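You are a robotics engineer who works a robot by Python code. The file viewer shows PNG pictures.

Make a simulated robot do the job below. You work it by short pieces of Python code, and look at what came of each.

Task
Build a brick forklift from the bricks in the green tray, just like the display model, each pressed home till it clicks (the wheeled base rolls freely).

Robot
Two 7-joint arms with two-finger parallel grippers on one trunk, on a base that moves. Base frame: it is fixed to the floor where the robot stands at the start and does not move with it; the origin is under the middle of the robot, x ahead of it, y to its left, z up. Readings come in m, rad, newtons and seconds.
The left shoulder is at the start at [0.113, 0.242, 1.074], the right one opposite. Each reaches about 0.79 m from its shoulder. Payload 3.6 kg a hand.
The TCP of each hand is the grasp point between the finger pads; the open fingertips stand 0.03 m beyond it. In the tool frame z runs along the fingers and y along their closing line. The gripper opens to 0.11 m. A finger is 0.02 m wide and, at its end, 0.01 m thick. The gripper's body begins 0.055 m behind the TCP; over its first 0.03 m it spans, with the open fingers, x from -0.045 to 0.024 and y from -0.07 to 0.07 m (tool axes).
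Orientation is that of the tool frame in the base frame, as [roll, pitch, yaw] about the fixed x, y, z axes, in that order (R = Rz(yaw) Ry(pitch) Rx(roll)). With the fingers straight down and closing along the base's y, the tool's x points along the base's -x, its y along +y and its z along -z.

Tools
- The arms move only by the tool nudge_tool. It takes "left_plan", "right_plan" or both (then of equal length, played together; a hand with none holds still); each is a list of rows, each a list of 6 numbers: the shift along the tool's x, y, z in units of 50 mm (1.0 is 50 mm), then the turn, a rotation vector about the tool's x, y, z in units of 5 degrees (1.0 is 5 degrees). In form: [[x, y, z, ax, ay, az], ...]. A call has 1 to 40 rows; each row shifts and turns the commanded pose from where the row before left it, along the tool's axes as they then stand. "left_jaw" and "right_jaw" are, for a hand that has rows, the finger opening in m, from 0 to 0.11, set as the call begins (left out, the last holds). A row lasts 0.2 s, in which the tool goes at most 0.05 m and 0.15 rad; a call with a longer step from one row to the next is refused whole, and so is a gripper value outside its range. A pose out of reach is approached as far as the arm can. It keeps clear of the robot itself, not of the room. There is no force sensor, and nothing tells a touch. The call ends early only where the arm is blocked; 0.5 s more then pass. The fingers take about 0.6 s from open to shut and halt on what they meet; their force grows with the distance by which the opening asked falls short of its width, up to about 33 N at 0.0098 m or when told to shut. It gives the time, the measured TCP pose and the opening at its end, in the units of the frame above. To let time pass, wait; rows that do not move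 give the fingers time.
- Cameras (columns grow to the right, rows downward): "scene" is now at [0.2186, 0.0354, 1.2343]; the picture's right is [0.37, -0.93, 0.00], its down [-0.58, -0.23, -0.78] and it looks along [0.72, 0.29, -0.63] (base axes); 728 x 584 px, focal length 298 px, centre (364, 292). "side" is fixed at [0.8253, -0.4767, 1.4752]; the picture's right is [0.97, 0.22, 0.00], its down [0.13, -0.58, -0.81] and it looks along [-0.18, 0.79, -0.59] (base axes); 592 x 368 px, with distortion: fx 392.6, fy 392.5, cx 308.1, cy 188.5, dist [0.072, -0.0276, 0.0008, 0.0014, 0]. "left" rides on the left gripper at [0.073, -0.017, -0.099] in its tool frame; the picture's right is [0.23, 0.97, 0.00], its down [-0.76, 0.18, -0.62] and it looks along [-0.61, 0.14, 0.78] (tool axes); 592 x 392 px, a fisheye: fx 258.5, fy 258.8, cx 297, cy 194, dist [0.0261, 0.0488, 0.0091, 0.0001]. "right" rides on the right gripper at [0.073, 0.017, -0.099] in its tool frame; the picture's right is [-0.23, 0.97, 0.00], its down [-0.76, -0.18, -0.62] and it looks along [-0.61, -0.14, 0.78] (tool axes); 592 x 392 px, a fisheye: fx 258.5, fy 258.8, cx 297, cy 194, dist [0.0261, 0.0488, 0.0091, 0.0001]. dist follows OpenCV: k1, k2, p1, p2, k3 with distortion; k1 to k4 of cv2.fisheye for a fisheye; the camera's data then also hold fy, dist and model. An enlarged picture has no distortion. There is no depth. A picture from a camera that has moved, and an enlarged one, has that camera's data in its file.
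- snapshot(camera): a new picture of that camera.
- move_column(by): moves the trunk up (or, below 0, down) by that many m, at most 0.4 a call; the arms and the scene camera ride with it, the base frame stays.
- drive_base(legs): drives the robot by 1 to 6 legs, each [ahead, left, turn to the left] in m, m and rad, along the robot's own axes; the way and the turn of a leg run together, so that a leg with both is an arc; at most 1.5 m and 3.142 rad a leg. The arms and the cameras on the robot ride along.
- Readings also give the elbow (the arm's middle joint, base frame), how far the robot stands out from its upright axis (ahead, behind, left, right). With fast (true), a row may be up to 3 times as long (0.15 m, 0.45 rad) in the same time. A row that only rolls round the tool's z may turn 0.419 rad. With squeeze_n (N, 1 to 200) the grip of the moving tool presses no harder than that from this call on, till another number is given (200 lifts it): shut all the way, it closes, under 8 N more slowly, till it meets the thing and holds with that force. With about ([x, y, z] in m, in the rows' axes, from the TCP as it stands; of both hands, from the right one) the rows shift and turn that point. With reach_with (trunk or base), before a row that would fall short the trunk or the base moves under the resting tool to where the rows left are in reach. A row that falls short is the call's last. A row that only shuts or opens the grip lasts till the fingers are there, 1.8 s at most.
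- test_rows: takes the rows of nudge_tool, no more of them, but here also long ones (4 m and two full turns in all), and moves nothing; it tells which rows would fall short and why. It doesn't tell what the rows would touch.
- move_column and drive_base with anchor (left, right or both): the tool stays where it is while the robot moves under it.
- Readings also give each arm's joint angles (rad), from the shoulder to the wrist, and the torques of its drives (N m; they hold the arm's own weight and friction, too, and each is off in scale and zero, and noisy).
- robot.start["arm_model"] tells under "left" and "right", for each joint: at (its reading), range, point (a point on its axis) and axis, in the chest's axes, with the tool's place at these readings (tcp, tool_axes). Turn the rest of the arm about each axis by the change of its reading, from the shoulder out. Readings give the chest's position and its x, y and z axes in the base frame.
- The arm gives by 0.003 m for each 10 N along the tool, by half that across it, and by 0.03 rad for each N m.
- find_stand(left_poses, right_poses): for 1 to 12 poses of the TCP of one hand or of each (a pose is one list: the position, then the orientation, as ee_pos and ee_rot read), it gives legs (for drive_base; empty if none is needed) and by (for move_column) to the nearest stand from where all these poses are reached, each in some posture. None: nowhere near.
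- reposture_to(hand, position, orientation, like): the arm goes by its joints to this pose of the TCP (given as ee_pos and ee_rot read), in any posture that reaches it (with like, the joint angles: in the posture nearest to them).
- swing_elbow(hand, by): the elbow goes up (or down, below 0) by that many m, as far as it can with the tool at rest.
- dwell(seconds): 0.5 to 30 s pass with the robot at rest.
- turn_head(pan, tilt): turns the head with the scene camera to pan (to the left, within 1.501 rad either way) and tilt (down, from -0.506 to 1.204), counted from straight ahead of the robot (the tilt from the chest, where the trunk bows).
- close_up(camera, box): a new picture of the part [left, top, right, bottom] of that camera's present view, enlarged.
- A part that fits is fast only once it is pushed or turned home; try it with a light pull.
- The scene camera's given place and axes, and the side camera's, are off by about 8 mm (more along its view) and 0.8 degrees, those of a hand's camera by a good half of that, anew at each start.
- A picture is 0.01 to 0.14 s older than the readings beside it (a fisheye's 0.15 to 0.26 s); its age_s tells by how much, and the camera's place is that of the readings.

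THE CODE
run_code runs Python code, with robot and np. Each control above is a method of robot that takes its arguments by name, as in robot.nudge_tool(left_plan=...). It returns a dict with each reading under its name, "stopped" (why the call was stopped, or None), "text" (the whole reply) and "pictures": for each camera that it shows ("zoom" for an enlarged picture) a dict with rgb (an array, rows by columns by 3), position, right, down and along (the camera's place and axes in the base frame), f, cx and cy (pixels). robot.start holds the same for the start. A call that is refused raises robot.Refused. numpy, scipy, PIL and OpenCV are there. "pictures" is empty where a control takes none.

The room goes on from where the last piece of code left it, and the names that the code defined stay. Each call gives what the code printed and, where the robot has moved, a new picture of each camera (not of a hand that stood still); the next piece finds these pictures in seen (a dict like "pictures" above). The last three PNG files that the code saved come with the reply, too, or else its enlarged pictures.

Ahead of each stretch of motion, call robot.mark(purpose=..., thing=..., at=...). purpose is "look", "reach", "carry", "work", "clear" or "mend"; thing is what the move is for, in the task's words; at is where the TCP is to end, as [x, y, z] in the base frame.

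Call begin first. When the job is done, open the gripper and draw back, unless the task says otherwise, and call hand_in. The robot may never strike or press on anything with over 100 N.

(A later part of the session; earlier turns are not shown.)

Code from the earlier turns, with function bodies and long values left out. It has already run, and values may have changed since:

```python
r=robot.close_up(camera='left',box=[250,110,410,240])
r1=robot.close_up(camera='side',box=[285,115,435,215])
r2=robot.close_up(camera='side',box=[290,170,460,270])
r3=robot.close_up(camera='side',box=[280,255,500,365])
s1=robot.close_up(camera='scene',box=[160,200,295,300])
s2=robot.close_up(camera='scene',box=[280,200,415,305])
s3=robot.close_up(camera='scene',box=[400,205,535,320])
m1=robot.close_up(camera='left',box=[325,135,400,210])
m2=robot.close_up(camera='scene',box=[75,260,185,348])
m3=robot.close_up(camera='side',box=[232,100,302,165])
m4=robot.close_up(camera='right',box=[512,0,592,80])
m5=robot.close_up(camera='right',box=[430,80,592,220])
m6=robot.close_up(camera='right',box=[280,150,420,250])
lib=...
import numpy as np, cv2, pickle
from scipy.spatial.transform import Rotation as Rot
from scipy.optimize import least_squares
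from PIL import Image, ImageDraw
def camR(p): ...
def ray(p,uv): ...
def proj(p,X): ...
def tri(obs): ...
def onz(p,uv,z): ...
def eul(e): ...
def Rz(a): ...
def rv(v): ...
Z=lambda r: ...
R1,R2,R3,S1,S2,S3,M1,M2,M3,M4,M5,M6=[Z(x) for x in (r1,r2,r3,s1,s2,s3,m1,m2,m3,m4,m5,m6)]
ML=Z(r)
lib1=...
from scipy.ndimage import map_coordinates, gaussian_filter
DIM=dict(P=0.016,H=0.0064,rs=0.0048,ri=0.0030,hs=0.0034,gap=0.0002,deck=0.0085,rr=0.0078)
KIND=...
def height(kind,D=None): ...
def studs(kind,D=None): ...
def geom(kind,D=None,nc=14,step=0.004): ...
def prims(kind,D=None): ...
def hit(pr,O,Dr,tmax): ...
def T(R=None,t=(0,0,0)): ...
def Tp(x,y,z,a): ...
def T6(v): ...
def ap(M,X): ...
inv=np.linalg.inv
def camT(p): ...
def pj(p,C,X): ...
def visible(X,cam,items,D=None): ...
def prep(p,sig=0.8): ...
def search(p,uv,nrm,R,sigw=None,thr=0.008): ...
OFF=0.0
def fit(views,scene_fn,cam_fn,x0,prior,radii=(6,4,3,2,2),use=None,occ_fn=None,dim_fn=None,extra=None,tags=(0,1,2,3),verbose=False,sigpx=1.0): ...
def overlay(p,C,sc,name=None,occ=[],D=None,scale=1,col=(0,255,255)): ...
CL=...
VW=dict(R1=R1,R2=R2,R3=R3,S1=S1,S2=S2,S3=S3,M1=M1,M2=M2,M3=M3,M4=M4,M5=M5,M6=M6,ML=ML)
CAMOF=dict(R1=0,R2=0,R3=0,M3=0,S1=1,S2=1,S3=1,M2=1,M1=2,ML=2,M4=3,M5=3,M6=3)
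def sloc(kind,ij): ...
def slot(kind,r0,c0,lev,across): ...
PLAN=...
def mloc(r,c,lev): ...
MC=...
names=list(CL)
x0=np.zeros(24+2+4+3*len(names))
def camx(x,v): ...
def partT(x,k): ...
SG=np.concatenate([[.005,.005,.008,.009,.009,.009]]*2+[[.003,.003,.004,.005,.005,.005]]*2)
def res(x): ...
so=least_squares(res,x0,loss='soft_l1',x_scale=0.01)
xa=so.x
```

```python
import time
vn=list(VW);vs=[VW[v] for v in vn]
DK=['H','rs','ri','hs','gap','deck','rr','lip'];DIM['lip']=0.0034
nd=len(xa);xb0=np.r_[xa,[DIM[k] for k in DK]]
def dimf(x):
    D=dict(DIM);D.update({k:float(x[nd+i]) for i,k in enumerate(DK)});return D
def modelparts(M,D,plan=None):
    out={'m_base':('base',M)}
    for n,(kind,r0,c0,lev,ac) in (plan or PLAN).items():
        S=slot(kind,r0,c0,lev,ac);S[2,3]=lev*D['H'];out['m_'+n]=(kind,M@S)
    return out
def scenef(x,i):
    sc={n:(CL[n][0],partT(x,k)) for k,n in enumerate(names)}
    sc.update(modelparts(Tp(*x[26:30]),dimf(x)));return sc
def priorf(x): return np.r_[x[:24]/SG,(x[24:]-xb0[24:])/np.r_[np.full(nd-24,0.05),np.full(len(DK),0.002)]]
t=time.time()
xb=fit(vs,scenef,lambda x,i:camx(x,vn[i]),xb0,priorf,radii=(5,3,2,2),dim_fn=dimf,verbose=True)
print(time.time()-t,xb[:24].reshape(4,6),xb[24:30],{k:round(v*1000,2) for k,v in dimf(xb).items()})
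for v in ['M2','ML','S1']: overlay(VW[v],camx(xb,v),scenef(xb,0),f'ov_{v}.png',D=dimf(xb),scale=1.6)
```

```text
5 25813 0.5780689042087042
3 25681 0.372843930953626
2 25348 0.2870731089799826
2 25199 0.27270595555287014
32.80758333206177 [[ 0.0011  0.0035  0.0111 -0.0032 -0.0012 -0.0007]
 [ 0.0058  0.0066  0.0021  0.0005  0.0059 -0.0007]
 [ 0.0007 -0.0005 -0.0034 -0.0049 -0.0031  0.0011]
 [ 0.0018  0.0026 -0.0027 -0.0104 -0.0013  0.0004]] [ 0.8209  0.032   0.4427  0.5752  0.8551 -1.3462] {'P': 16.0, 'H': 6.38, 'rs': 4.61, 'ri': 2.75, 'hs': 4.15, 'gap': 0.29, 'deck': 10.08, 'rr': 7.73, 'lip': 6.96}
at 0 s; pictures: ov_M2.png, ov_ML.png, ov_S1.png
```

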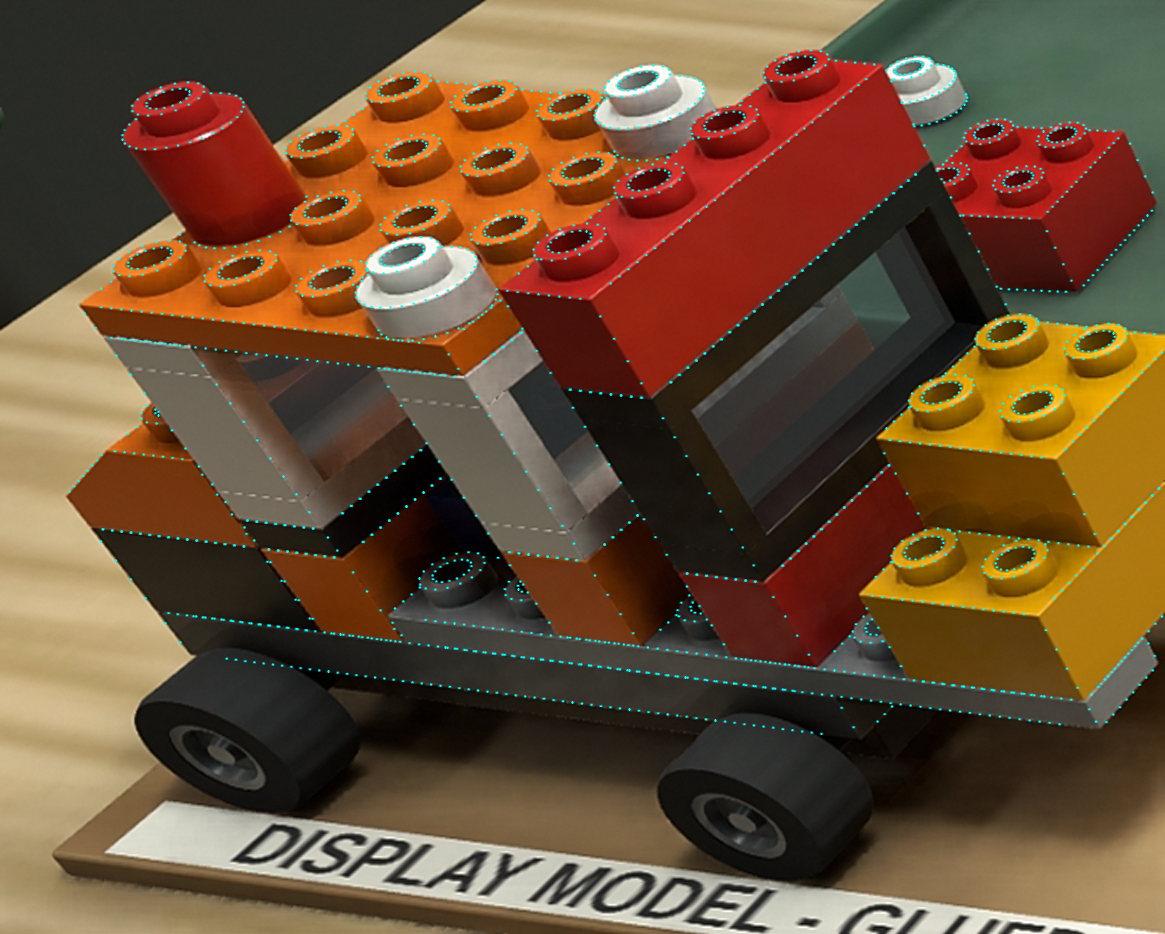

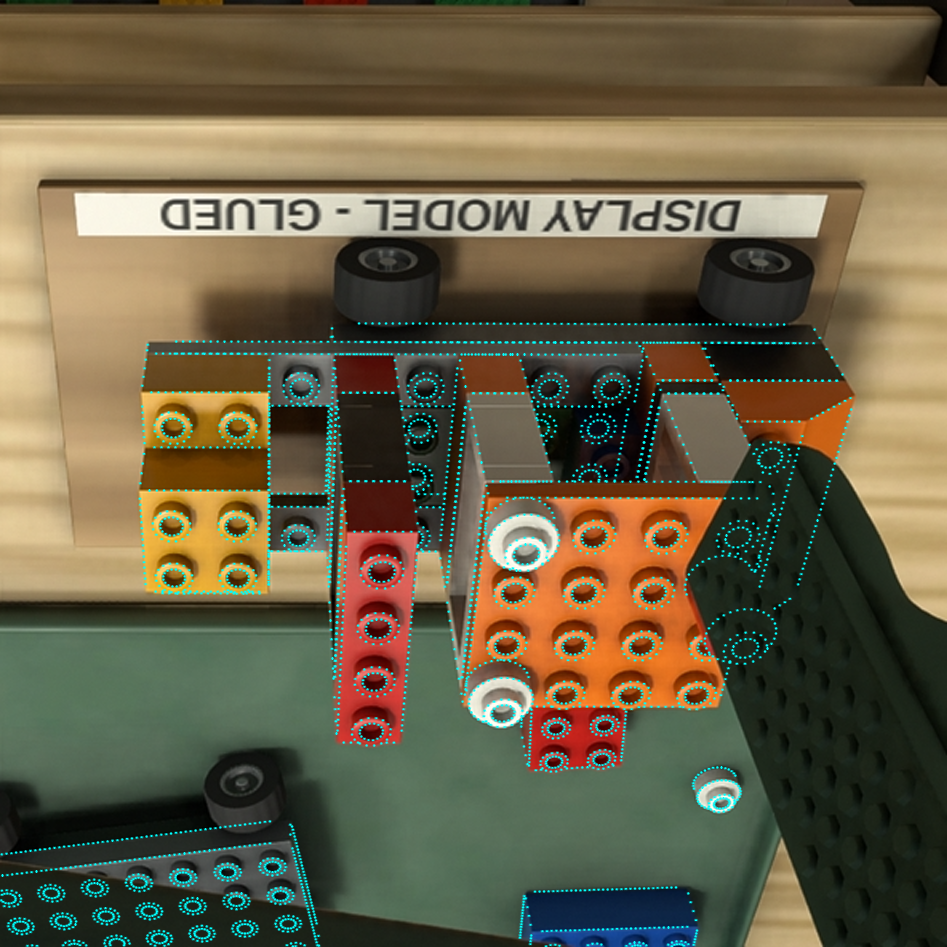

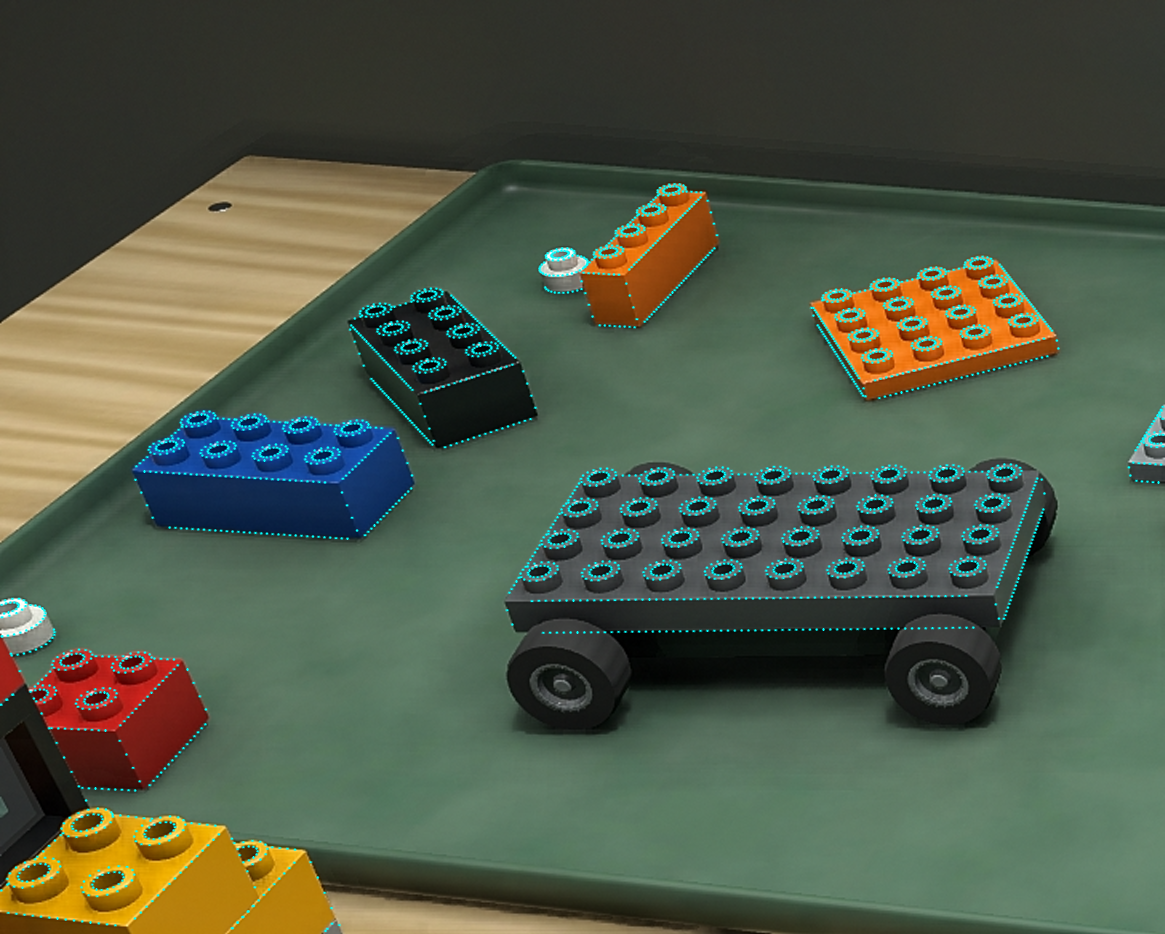

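```python
DIM.update(H=0.0064,rs=0.00465,ri=0.0028,hs=0.0042,gap=0.00025,deck=0.010,rr=0.00775,lip=0.007)
def bright(im,g=0.45): return (255*(im/255.)**g).astype(np.uint8)
a=Z(robot.close_up(camera='left',box=[312,148,372,192]));print(a['f'],a['rgb'].shape)
b=Z(robot.close_up(camera='scene',box=[100,295,160,335]))
Mm=Tp(*xb[26:30])
def tryplan(p,v,extra,name):
    pl=dict(PLAN);pl.update(extra)
    q=dict(p);q['rgb']=bright(p['rgb'])
    return overlay(q,camx(xb,v),modelparts(Mm,DIM,pl),name,scale=2)
tryplan(a,'ML',dict(blue12=('b12',3,1,0,1)),'ov_a.png')
Image.fromarray(cv2.resize(bright(a['rgb']),None,fx=2,fy=2,interpolation=cv2.INTER_CUBIC)).save('a.png')
Image.fromarray(cv2.resize(bright(b['rgb']),None,fx=1.5,fy=1.5,interpolation=cv2.INTER_CUBIC)).save('b.png')
```

```text
2208.4 (592, 592, 3)
at 0 s; pictures: ov_a.png, a.png, b.png
```

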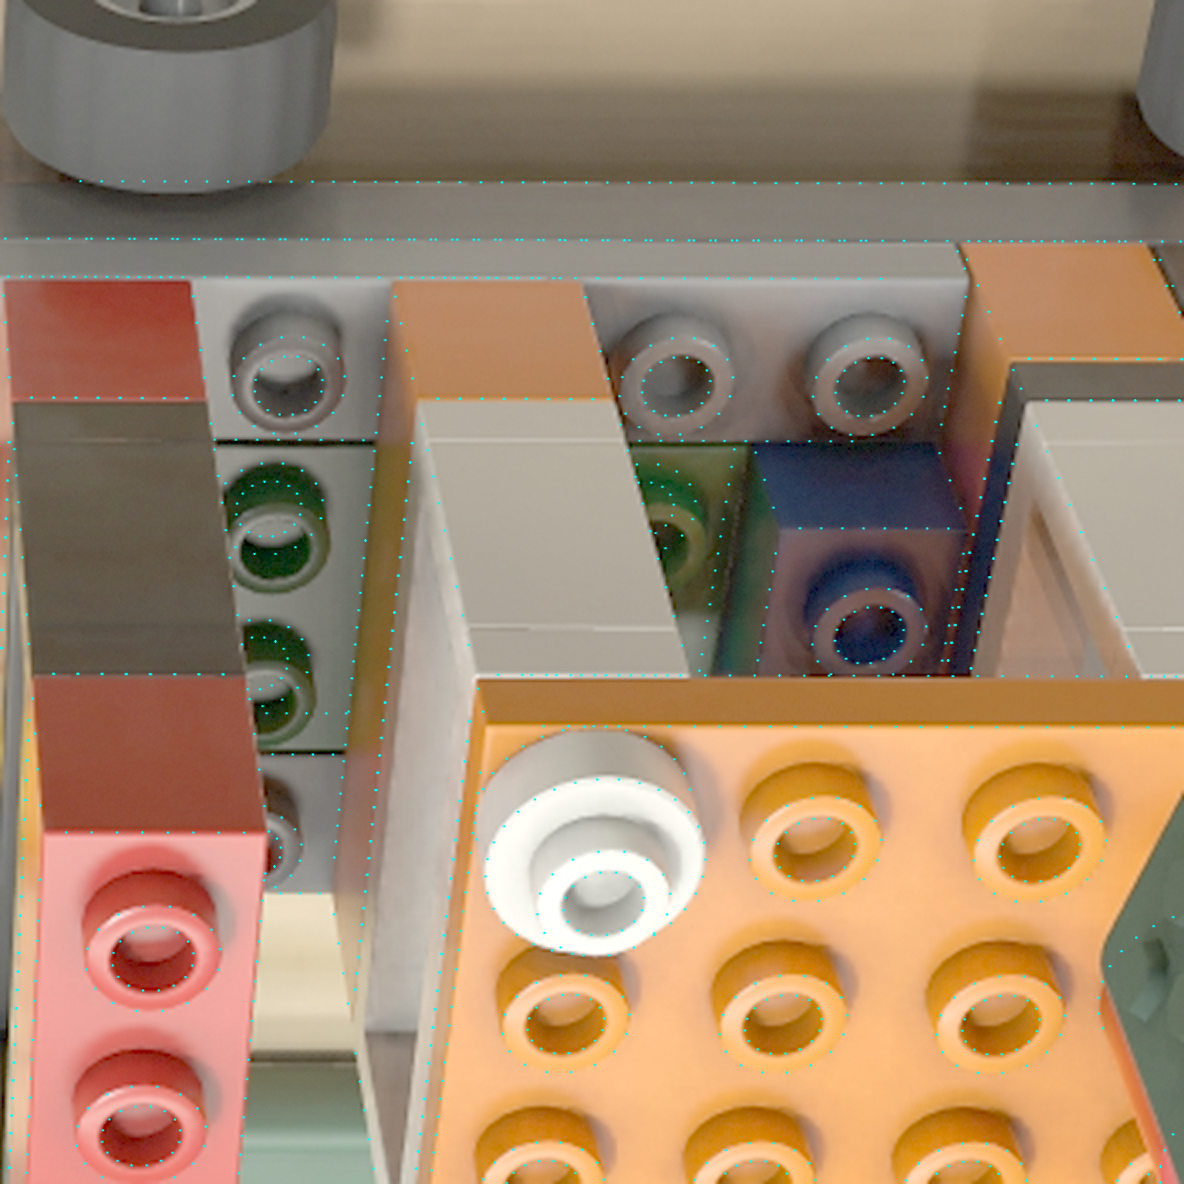

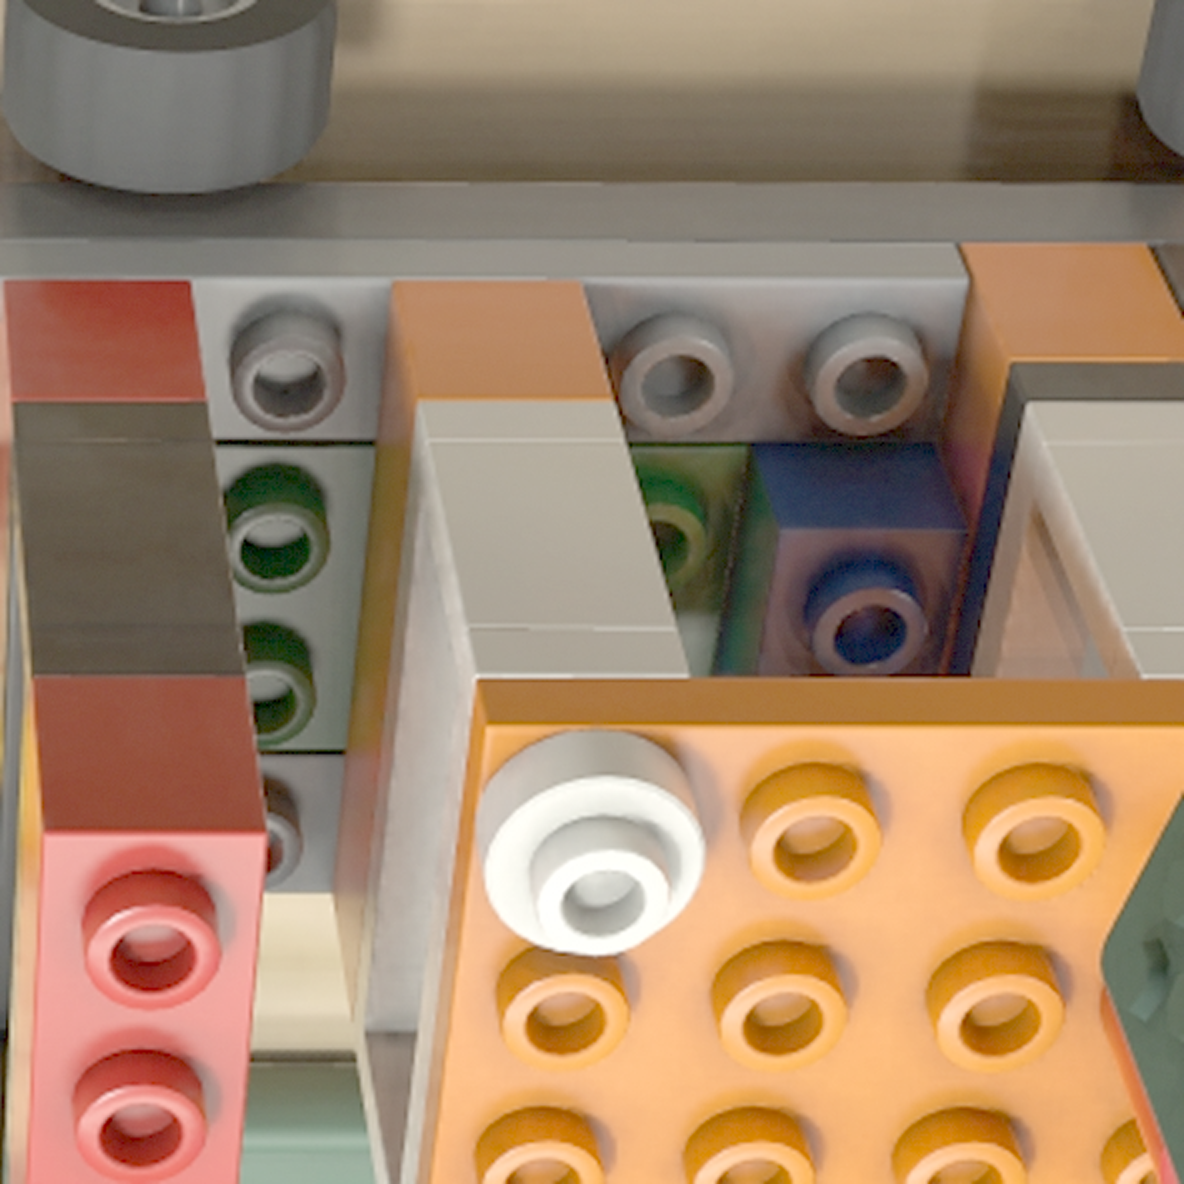

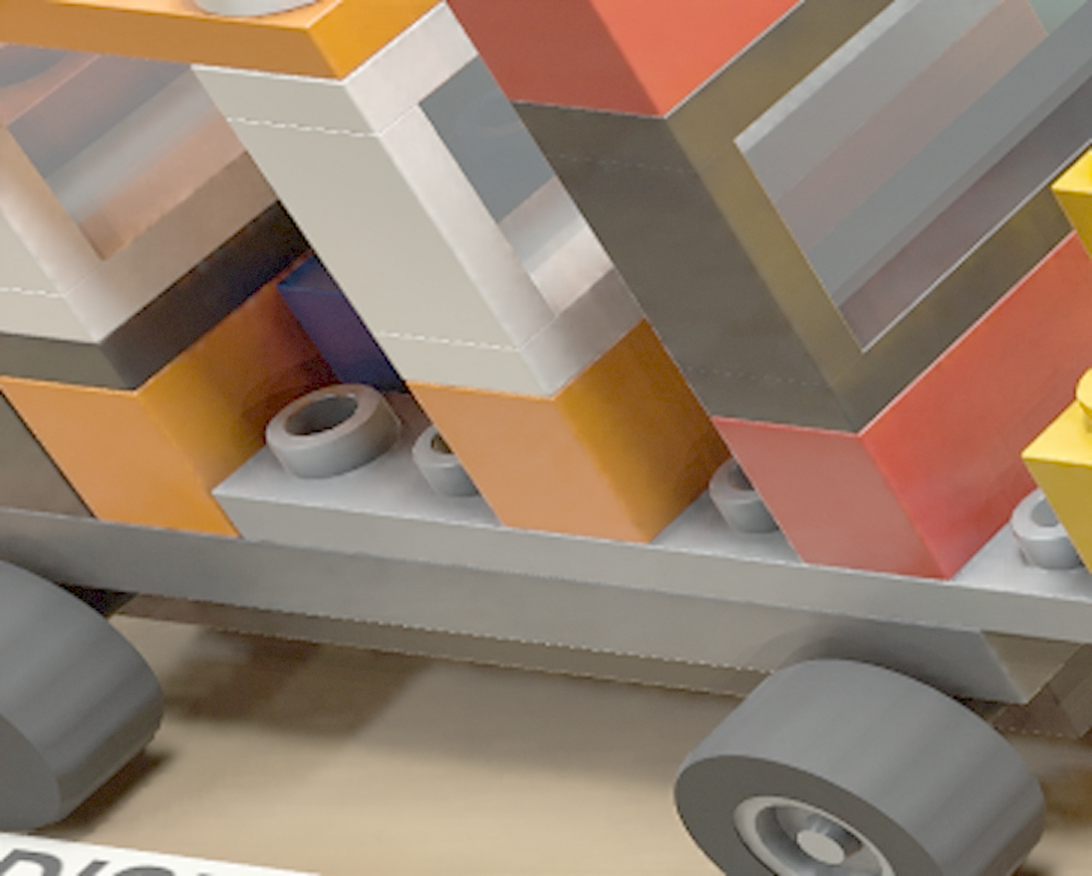

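```python
PLAN.update(green=('p24',4,1,0,0),blue12=('b12',3,1,0,1))
P0=robot.start['pictures']
def pw(p,C,uv,z):
    d=C[:3,:3]@np.array([(uv[0]-p['cx'])/p['f'],(uv[1]-p['cy'])/p['f'],1.]);return C[:3,3]+d*(z-C[2,3])/d[2]
Cs=camx(xb,'S1')
for nm,uv,z in [('tab FL',(6,339),.818),('tab FR',(575,419),.818),('tab BR',(503,237),.818),('tab BL',(189,213),.818),('tray FR',(529,333),.828),('tray BR',(497,234),.828),('tray BL',(217,216),.828),('tray F',(230,303),.828),('legFR',(456,535),0),('legFL',(191,486),0)]:
    print(nm,pw(P0['scene'],Cs,uv,z))
Mb=partT(xb,0)
def onplane(p,C,uv,M,ax,val):
    Ci=inv(M)@C;d=Ci[:3,:3]@np.array([(uv[0]-p['cx'])/p['f'],(uv[1]-p['cy'])/p['f'],1.]);return Ci[:3,3]+d*(val-Ci[ax,3])/d[ax]
def tri2(obs):
    A=np.zeros((3,3));b=np.zeros(3);L=[]
    for p,C,uv in obs:
        d=C[:3,:3]@np.array([(uv[0]-p['cx'])/p['f'],(uv[1]-p['cy'])/p['f'],1.]);d/=np.linalg.norm(d);M=np.eye(3)-np.outer(d,d);A+=M;b+=M@C[:3,3];L.append((M,C[:3,3]))
    X=np.linalg.solve(A,b);return X,[round(float(np.linalg.norm(M@(X-o))),4) for M,o in L]
for u1,u2 in [((220,755),(758,259)),((738,823),(387,259))]:
    X,e=tri2([(M2,camx(xb,'M2'),np.array(u1)/1.6),(ML,camx(xb,'ML'),np.array(u2)/1.6)]);print('hub',ap(inv(Mm),X),e)
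for uv in [(562,685),(939,680),(562,728),(507,680),(614,688)]: print(onplane(S1,Cs,np.array(uv)/1.6,Mb,1,-0.048))
f1=Z(robot.close_up(camera='side',box=[50,10,230,185]))
f2=Z(robot.close_up(camera='left',box=[120,110,240,230]))
f3=Z(robot.close_up(camera='scene',box=[410,90,520,200]))
```

```text
tab FL [0.3211 0.7725 0.818 ]
tab FR [ 0.5363 -0.1736  0.818 ]
tab BR [ 1.079 -0.06   0.818]
tab BL [0.8635 0.9014 0.818 ]
tray FR [ 0.6844 -0.1138  0.828 ]
tray BR [ 1.0704 -0.0414  0.828 ]
tray BL [0.8639 0.7813 0.828 ]
tray F [0.5461 0.4533 0.828 ]
legFR [ 0.5756 -0.1582  0.    ]
legFL [0.3616 0.7568 0.    ]
hub [-0.0485 -0.0464 -0.0177] [0.0002, 0.0002]
hub [ 0.0492 -0.0464 -0.0175] [0.0, 0.0]
[-0.0475 -0.048  -0.0158]
[ 0.0501 -0.048  -0.0157]
[-0.0515 -0.048  -0.0296]
[-0.0612 -0.048  -0.014 ]
[-0.0344 -0.048  -0.0169]
at 0 s; pictures: 019_zoom.png, 020_zoom.png, 021_zoom.png
```

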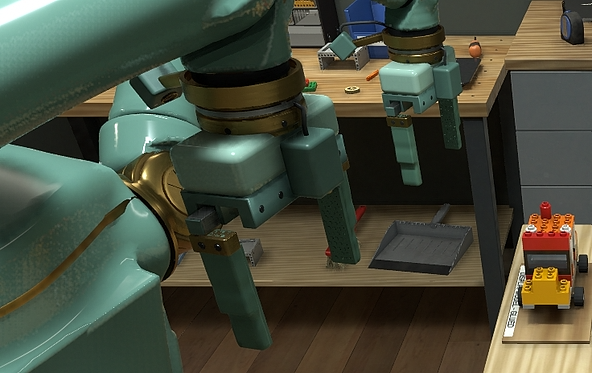

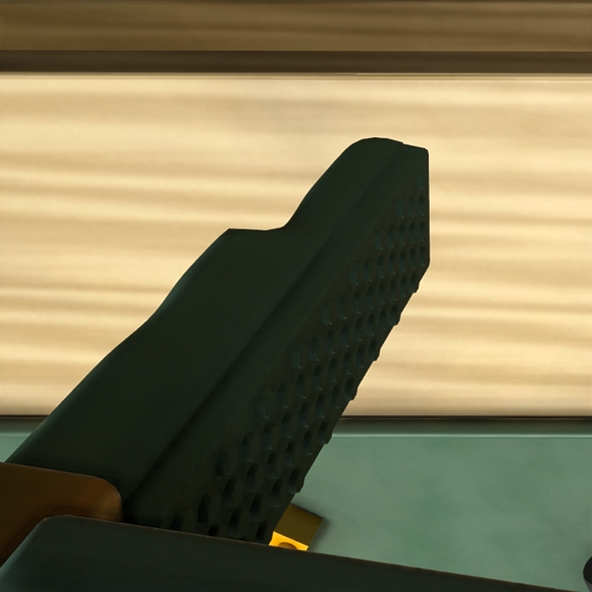

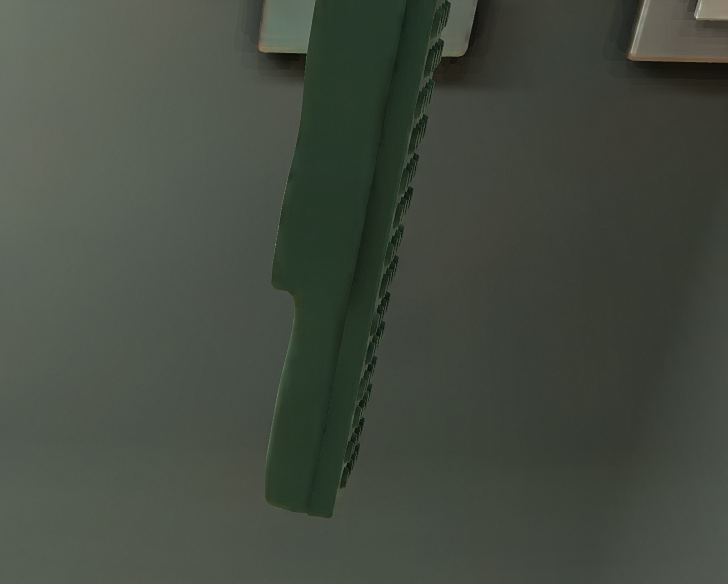

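```python
POSE={n:partT(xb,k) for k,n in enumerate(names)};KD={n:CL[n][0] for n in names}
TH=np.radians(12.8);TT=Tp(0,0,0,TH)
for n in names: print(n,ap(inv(TT),POSE[n][:3,3]),round(np.degrees(np.arctan2(POSE[n][1,0],POSE[n][0,0])-TH),1))
def down(yaw): return Rz(yaw)@np.diag([-1.,1,-1])
def plist(p,R): return [float(v) for v in list(p)+list(Rot.from_matrix(R).as_euler('xyz'))]
def pz(n,yaw,z=0.855): return plist([*POSE[n][:2,3],z],down(yaw))
for l,rr in [([pz('blue12',TH)],None),(None,[pz('blue12',TH)]),(None,[pz('winK',TH),pz('green',TH),pz('winB',TH),pz('base',TH,0.95)]),([pz('orA',TH),pz('blue12',TH),pz('base',TH,0.95)],[pz('winK',TH),pz('green',TH),pz('winB',TH),pz('base',TH,0.95)])]:
    kw={}
    if l:kw['left_poses']=l
    if rr:kw['right_poses']=rr
    q=robot.find_stand(**kw);print(q['text'])
```

```text
base [0.7666 0.3339 0.8529] -79.5
blue24 [0.8044 0.5171 0.8209] -87.1
black24 [0.8742 0.5054 0.8209] -129.8
orA [0.958  0.4781 0.8209] 2.9
rpB [0.9533 0.5086 0.8209] -12.8
rpA [0.7276 0.5471 0.8209] -12.8
roof [0.9367 0.3688 0.8209] -50.5
red22 [0.6849 0.4872 0.8209] -85.0
greyA [0.9229 0.267  0.8209] 1.6
winA [0.8406 0.2104 0.8209] -89.9
yel24 [0.8926 0.2049 0.8209] 42.2
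blue12 [1.0004 0.2113 0.8209] -84.0
winB [0.9936 0.1166 0.8209] -45.5
slope [0.9224 0.1271 0.8209] -191.5
greyB [0.8127 0.1267 0.8209] -90.2
blackp [0.7892 0.0019 0.8209] -80.1
yel22 [0.7142 0.11   0.8209] -127.4
winK [ 0.9836 -0.1051  0.8209] -47.5
green [ 0.9646 -0.2073  0.8209] 19.3
rb [ 0.8353 -0.2137  0.8209] -12.8
redA [ 0.7564 -0.1045  0.8209] 0.1
redB [ 0.7018 -0.1611  0.8209] -78.6
orB [ 0.739  -0.222   0.8209] 6.7
legs: [[0.225, 0.075, 0.0], [0.0, 0.0, -0.524]]
by: 0.0
legs: [[0.15, 0.3, 0.0], [0.0, 0.0, 1.047]]
by: -0.1
legs: [[0.225, 0.075, 0.0], [0.0, 0.0, 1.047]]
by: 0.0
legs: None
by: None
at 0 s; pictures: scene, side
```

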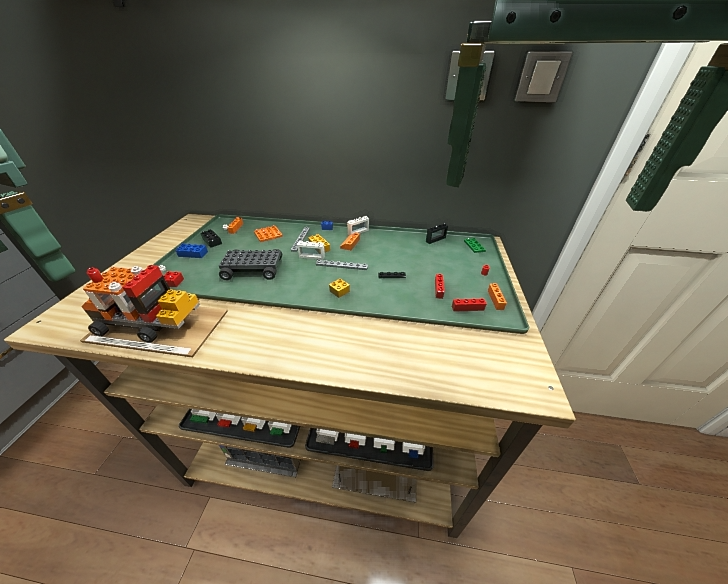

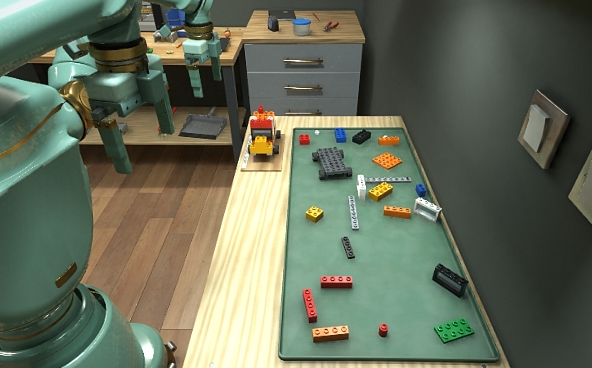

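```python
ST=robot.start
def eeT(rd,h): return T(eul(rd[h+'_ee_rot']),rd[h+'_ee_pos'])
def relrow(A,B):
    D=inv(A)@B;return [float(v) for v in np.r_[D[:3,3]/0.05,np.degrees(Rot.from_matrix(D[:3,:3]).as_rotvec())/5]]
for x in [0.65,0.70,0.75,0.80,0.85,0.9]:
    q=robot.test_rows(right_plan=[relrow(eeT(ST,'right'),T(down(0),[x,-0.24,0.855]))]);print(x,q['text'])
zb=Z(robot.close_up(camera='side',box=[0,200,260,368]))
```

```text
0.65 right hand would fall short: row 1 (row 1: joint 7 at its end (1 is at the shoulder); short by 0.005 m and 0.0 rad; another posture of the arm reaches the last pose; with reach_with the robot looks for a place from which the rows are in reach)
0.7 right hand would fall short: row 1 (row 1: joint 7 at its end (1 is at the shoulder); short by 0.102 m and 0.0 rad; another posture of the arm reaches the last pose; with reach_with the robot looks for a place from which the rows are in reach)
0.75 right hand would fall short: row 1 (row 1: joint 7 at its end (1 is at the shoulder); short by 0.191 m and 0.0 rad; the last pose is in reach with the trunk moved by -0.1 m; with reach_with the robot looks for a place from which the rows are in reach)
0.8 right hand would fall short: row 1 (row 1: joint 7 at its end (1 is at the shoulder); short by 0.268 m and 0.0 rad; no clear posture reaches the last pose from here; it does with the base 0.1 m ahead and 0.0 to the left and the trunk moved by -0.15; with reach_with the robot looks for a place from which the rows are in reach)
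0.85 right hand would fall short: row 1 (row 1: joint 7 at its end (1 is at the shoulder); short by 0.337 m and 0.017 rad; no clear posture reaches the last pose from here; it does with the base 0.2 m ahead and 0.0 to the left; with reach_with the robot looks for a place from which the rows are in reach)
0.9 right hand would fall short: row 1 (row 1: joint 7 at its end (1 is at the shoulder); short by 0.402 m and 0.0 rad; no clear posture reaches the last pose from here; it does with the base 0.2 m ahead and 0.0 to the left and the trunk moved by -0.15; with reach_with the robot looks for a place from which the rows are in reach)
at 0 s; pictures: scene, side, 033_zoom.png
```

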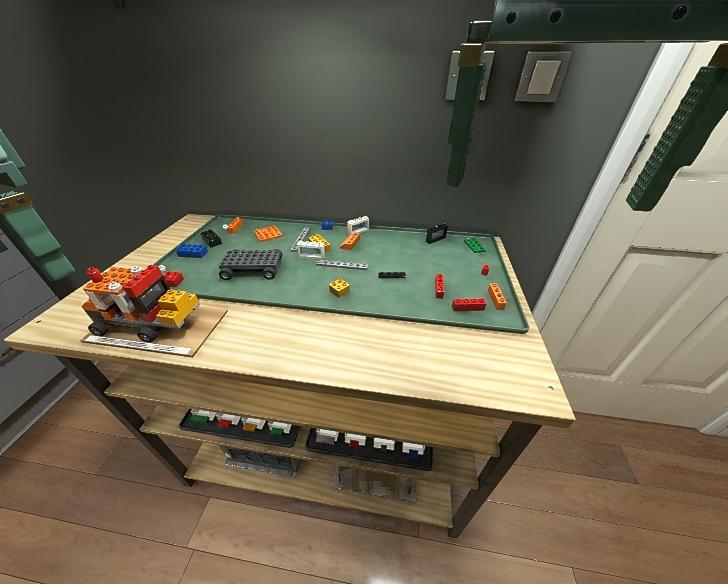

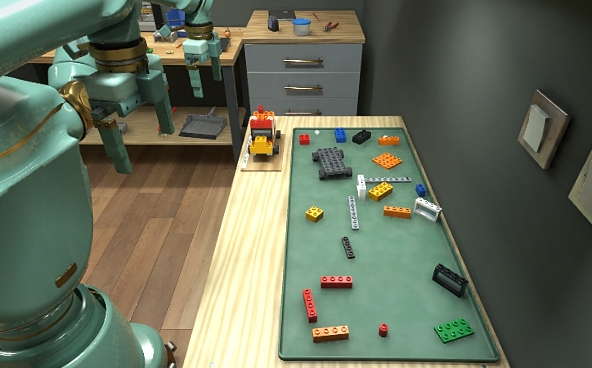

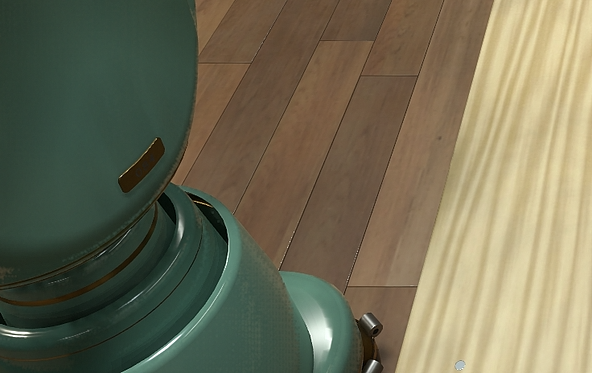

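```python
w1=Z(robot.close_up(camera='scene',box=[430,30,590,130]))
w2=Z(robot.close_up(camera='side',box=[490,70,592,240]))
w3=Z(robot.close_up(camera='side',box=[160,0,240,110]))
```

```text
at 0 s; pictures: 035_zoom.png, 036_zoom.png, 037_zoom.png
```

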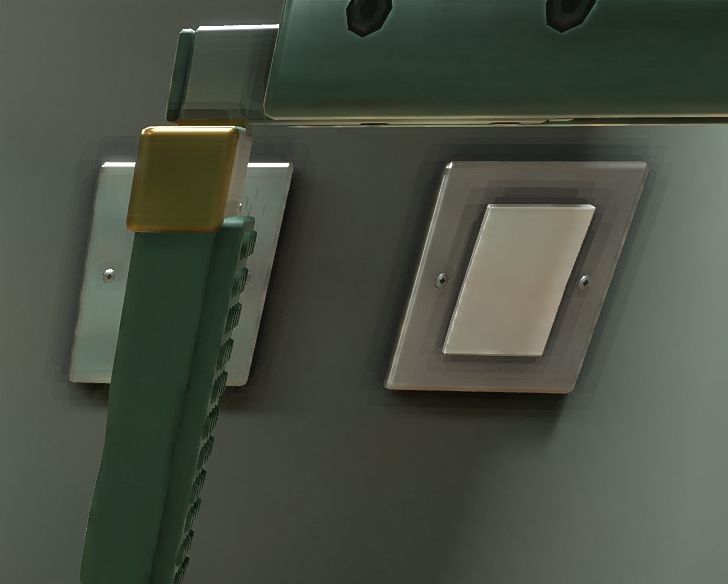

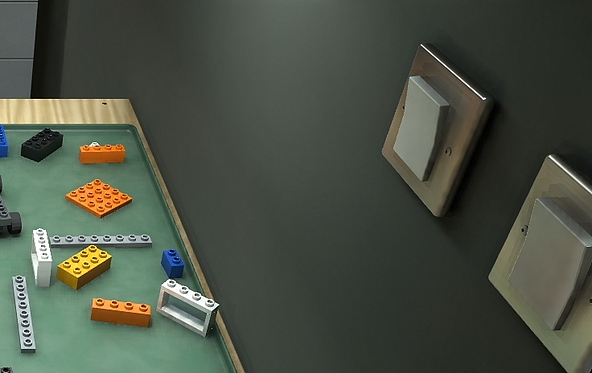

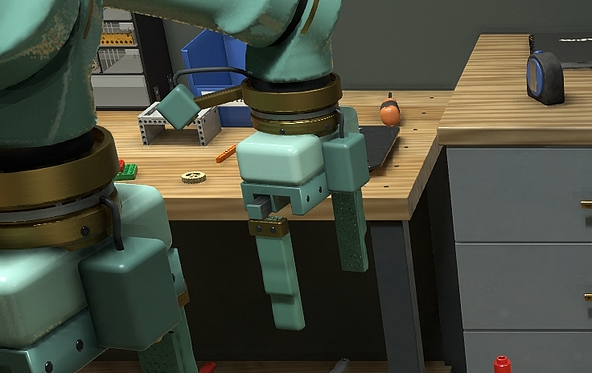

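```python
Cs=camx(xb,'S1');Cd=camx(xb,'R1')
for a_,b_ in [((103,163),(421,43)),((291,164),(486,99)),((69,381),(383,151)),((245,385),(439,217)),((447,162),(549,155)),((385,387),(489,277)),((441,280),(524,230))]:
    X,e=tri2([(w1,Cs,a_),(w2,Cd,b_)]);print(ap(inv(TT),X),e)
print('table back',ap(inv(TT),pw(w2,Cd,(129,99),.818)),ap(inv(TT),pw(w2,Cd,(243,372),.818)))
print('tray rim',ap(inv(TT),pw(w2,Cd,(137,130),.829)),ap(inv(TT),pw(w2,Cd,(236,372),.829)))
print('wall floor?',ap(inv(TT),pw(P0['scene'],Cs,(700,431),0.0)),ap(inv(TT),pw(P0['scene'],Cs,(575,412),0.0)))
print('wheel',pw(zb,Cd,(372,322),0.1),pw(zb,Cd,(350,320),0.2))
lib2=r'''
AM=robot.start['arm_model']
def _rot(a,t):
    K=np.array([[0,-a[2],a[1]],[a[2],0,-a[0]],[-a[1],a[0],0]]);return np.eye(3)+np.sin(t)*K+(1-np.cos(t))*K@K
_A={h:dict(ax=np.array(AM[h]['axis'])/np.linalg.norm(AM[h]['axis'],axis=1)[:,None],pt=np.array(AM[h]['point']),q0=np.array(AM[h]['at']),lim=np.array(AM[h]['range']),
   M=T(Rot.from_matrix(np.array(AM[h]['tool_axes']).T).as_matrix(),AM[h]['tcp'])) for h in('left','right')}
def fk(h,q,chest):
    A=_A[h];R=chest[:3,:3].copy();t=chest[:3,3].copy();ax=[];pt=[]
    for i in range(7):
        ax.append(R@A['ax'][i]);pt.append(R@A['pt'][i]+t)
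        Ri=_rot(A['ax'][i],q[i]-A['q0'][i]);t=t+R@(A['pt'][i]-Ri@A['pt'][i]);R=R@Ri
    return T(R,t)@A['M'],np.array(ax),np.array(pt)
def chestT(rd): return T(Rot.from_matrix(np.array(rd['chest axes']).T).as_matrix(),rd['chest position'])
def ik(h,M,chest,q,it=60,null=0.0):
    lim=_A[h]['lim'];q=np.array(q,float);mid=lim.mean(1);sp=(lim[:,1]-lim[:,0])/2
    for k in range(it):
        F,ax,pt=fk(h,q,chest);e=np.r_[M[:3,3]-F[:3,3],0.2*Rot.from_matrix(M[:3,:3]@F[:3,:3].T).as_rotvec()]
        if np.linalg.norm(e)<1e-4 and (null==0 or k>it-10): break
        J=np.r_[np.cross(ax,F[:3,3]-pt).T,0.2*ax.T];Ji=J.T@inv(J@J.T+1e-4*np.eye(6));dq=Ji@e
        if null and k<it-10:
            u=(q-mid)/sp;dq+=(np.eye(7)-Ji@J)@(-null*u**5)
        dq*=min(1,0.4/np.abs(dq).max());q=np.clip(q+dq,lim[:,0]+.02,lim[:,1]-.02)
    F,ax,pt=fk(h,q,chest);e=np.r_[M[:3,3]-F[:3,3],0.2*Rot.from_matrix(M[:3,:3]@F[:3,:3].T).as_rotvec()]
    return q,float(np.linalg.norm(e)),pt
'''
open('lib2.py','w').write(lib2);exec(lib2)
for h in('left','right'):
    F,ax,pt=fk(h,ST[h+'_joint angles'],chestT(ST));print(F[:3,3],ST[h+'_ee_pos'],pt[[1,3,5,6]])
    print(np.linalg.norm(pt[3]-pt[1]),np.linalg.norm(pt[5]-pt[3]),np.linalg.norm(F[:3,3]-pt[5]))
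```

```text
[ 1.0344 -0.0786  1.232 ] [0.0003, 0.0003]
[ 1.0356 -0.1616  1.2317] [0.0, 0.0]
[ 1.0353 -0.0776  1.1482] [0.0008, 0.0008]
[ 1.0365 -0.1625  1.1476] [0.0002, 0.0002]
[ 1.0351 -0.2283  1.2321] [0.0006, 0.0006]
[ 1.0353 -0.2276  1.1482] [0.0002, 0.0002]
[ 1.0329 -0.2389  1.1902] [0.0002, 0.0002]
table back [1.0386 0.6843 0.818 ] [1.0382 0.0369 0.818 ]
tray rim [1.0252 0.5558 0.829 ] [1.0251 0.0254 0.829 ]
wall floor? [ 1.0398 -1.3211  0.    ] [ 1.0481 -0.8357  0.    ]
wheel [0.1337 0.2508 0.1   ] [0.1487 0.1935 0.2   ]
[0.3275 0.4653 1.0809] [0.3289, 0.4657, 1.0828] [[0.1128 0.2414 1.0723]
 [0.0382 0.463  1.281 ]
 [0.3274 0.4653 1.2709]
 [0.3274 0.4653 1.2159]]
0.3133709147628392 0.28938852451523617 0.19001489415272507
[ 0.4592 -0.0097  1.1796] [0.4602, -0.0098, 1.1809] [[ 0.1128 -0.242   1.0723]
 [ 0.3358 -0.2594  1.2917]
 [ 0.4596 -0.0096  1.3696]
 [ 0.4595 -0.0096  1.3146]]
0.3133570969891576 0.28943080503443785 0.18998873650756473
at 0 s; pictures: none, as the robot has not moved
```

```python
def boxedges(b):
    x0,x1,y0,y1,z0,z1=b;V=np.array([[x,y,z] for x in(x0,x1) for y in(y0,y1) for z in(z0,z1)])
    return [(V[i],V[j]) for i in range(8) for j in range(i) if bin(i^j).count('1')==1]
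def drawboxes(p,C,M,boxes,name,scale=2):
    im=cv2.resize(bright(p['rgb'],0.7),None,fx=scale,fy=scale,interpolation=cv2.INTER_CUBIC)
    for b in boxes:
        for a_,b_ in boxedges(b):
            u=(pj(p,C,ap(M,np.array([a_,b_])))+.5)*scale-.5
            if np.abs(u).max()<1e4: cv2.line(im,tuple((u[0]*16).astype(int)),tuple((u[1]*16).astype(int)),(255,60,60),1,cv2.LINE_AA,4)
    Image.fromarray(im).save(name)
def fingers(g): return [(-.01,.01,g/2,g/2+.01,-.04,.03),(-.01,.01,-g/2-.01,-g/2,-.04,.03)]
BOD=[(-.024,.024,-.053,.053,-.11,-.055),(-.045,-.024,-.025,.025,-.105,-.06),(-.04,.04,-.04,.04,-.15,-.11),(.06,.1,-.035,0.0,-.125,-.09)]
drawboxes(w3,Cd,eeT(ST,'left'),fingers(.11)+BOD,'g1.png')
drawboxes(f1,Cd,eeT(ST,'right'),fingers(.11)+BOD,'g2.png')
drawboxes(f2,camx(xb,'ML'),eeT(ST,'left'),fingers(.11),'g3.png',1.5)
```

```text
at 0 s; pictures: g1.png, g2.png, g3.png
```

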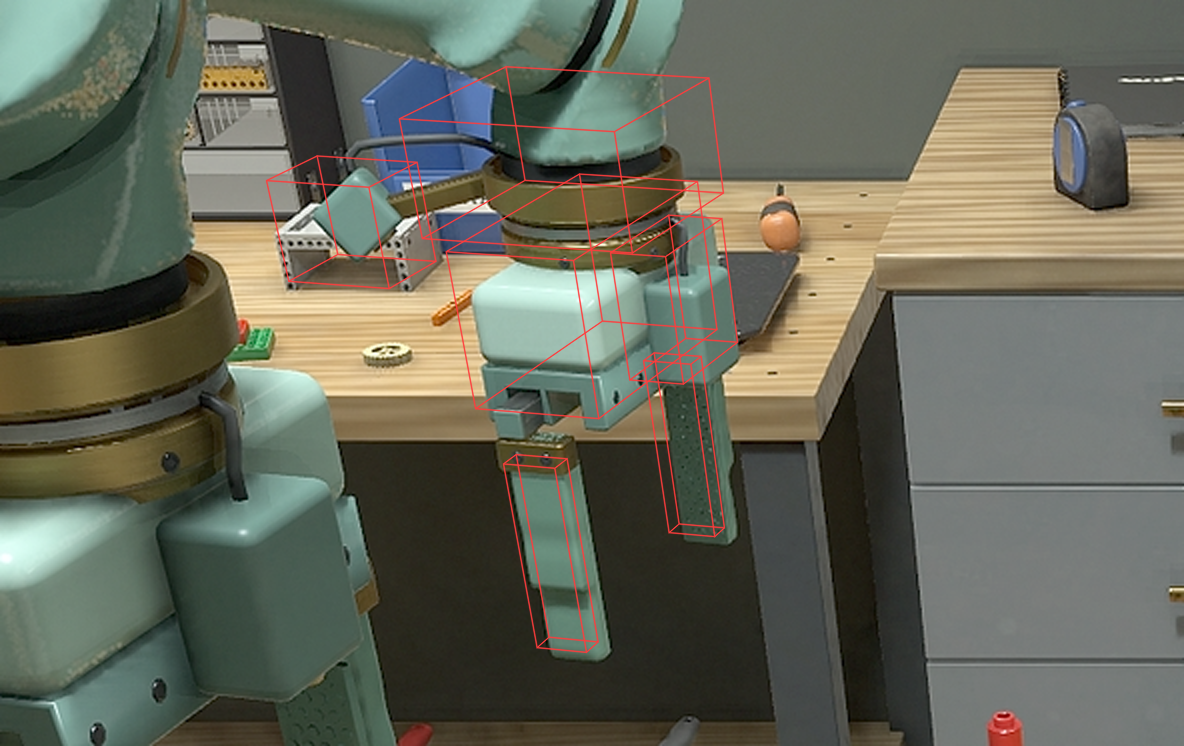

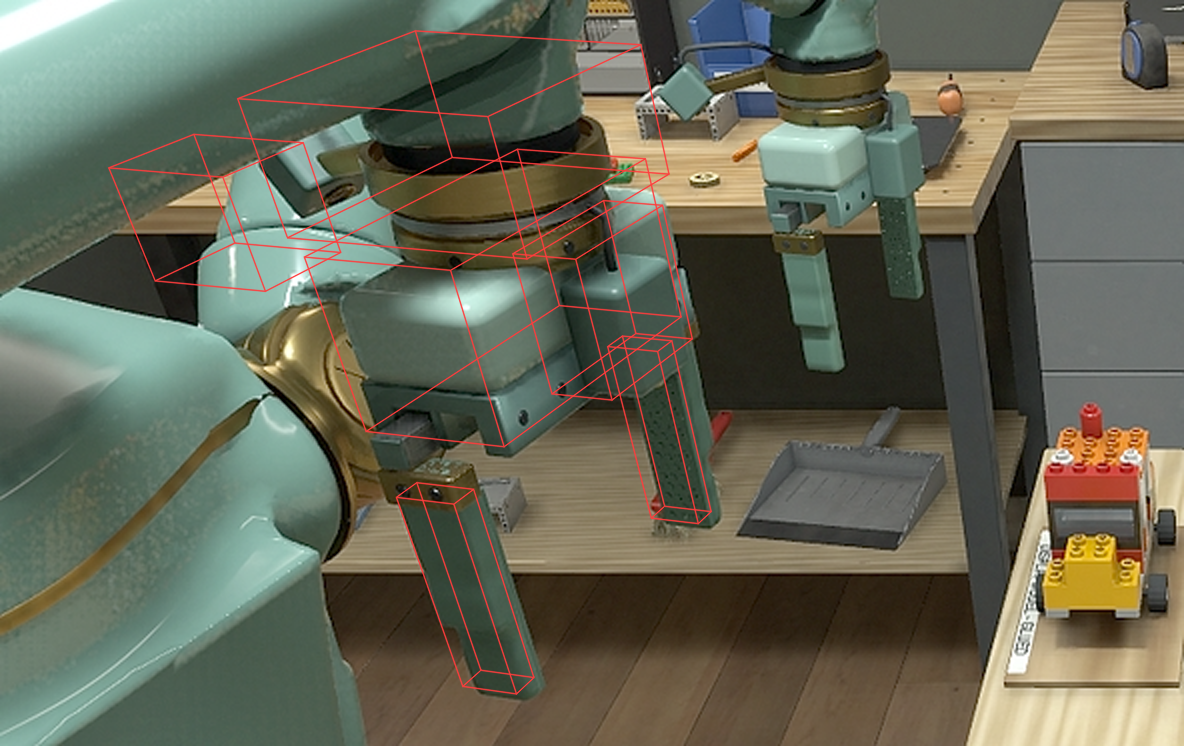

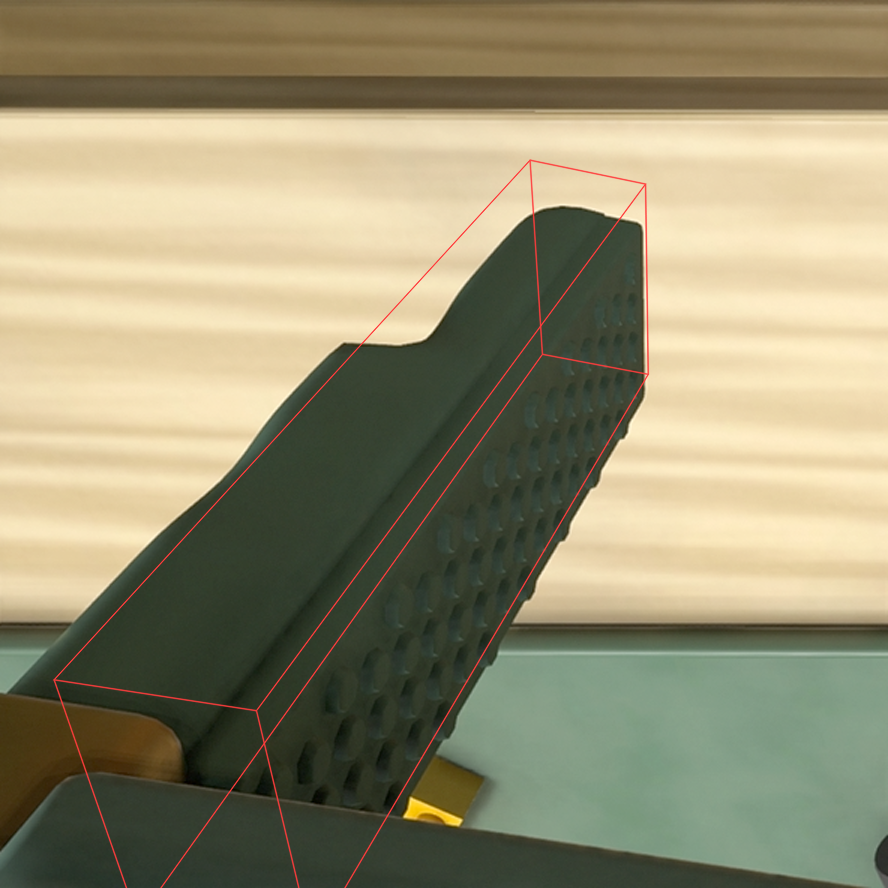

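```python
def tp(u,v,z=0.855,yaw=0): return plist(ap(TT,[u,v,z]),down(TH+yaw))
for vc in (0.05,0.15,0.25):
  for u in (0.88,0.92,0.96,1.0,1.04):
    q=robot.find_stand(left_poses=[tp(u,vc+.24)],right_poses=[tp(u,vc-.24)])
    L=q['legs']
    if L is None: print(vc,u,None);continue
    p=np.sum(L,0);print(vc,u,L,q['by'],ap(inv(TT),[p[0],p[1],0])[:2],round(np.degrees(p[2]-TH)))
```

```text
0.05 0.88 [[0.225, 0.075, 0.0], [0.0, 0.0, 0.262]] 0.0 [0.236  0.0233] 2
0.05 0.92 None
0.05 0.96 None
0.05 1.0 None
0.05 1.04 None
0.15 0.88 [[0.15, 0.225, 0.0], [0.0, 0.0, 0.262]] -0.1 [0.1961 0.1862] 2
0.15 0.92 None
0.15 0.96 None
0.15 1.0 None
0.15 1.04 None
0.25 0.88 [[0.15, 0.225, 0.0], [0.0, 0.0, 0.262]] -0.1 [0.1961 0.1862] 2
0.25 0.92 None
0.25 0.96 None
0.25 1.0 None
0.25 1.04 None
at 0 s; pictures: scene, side
```

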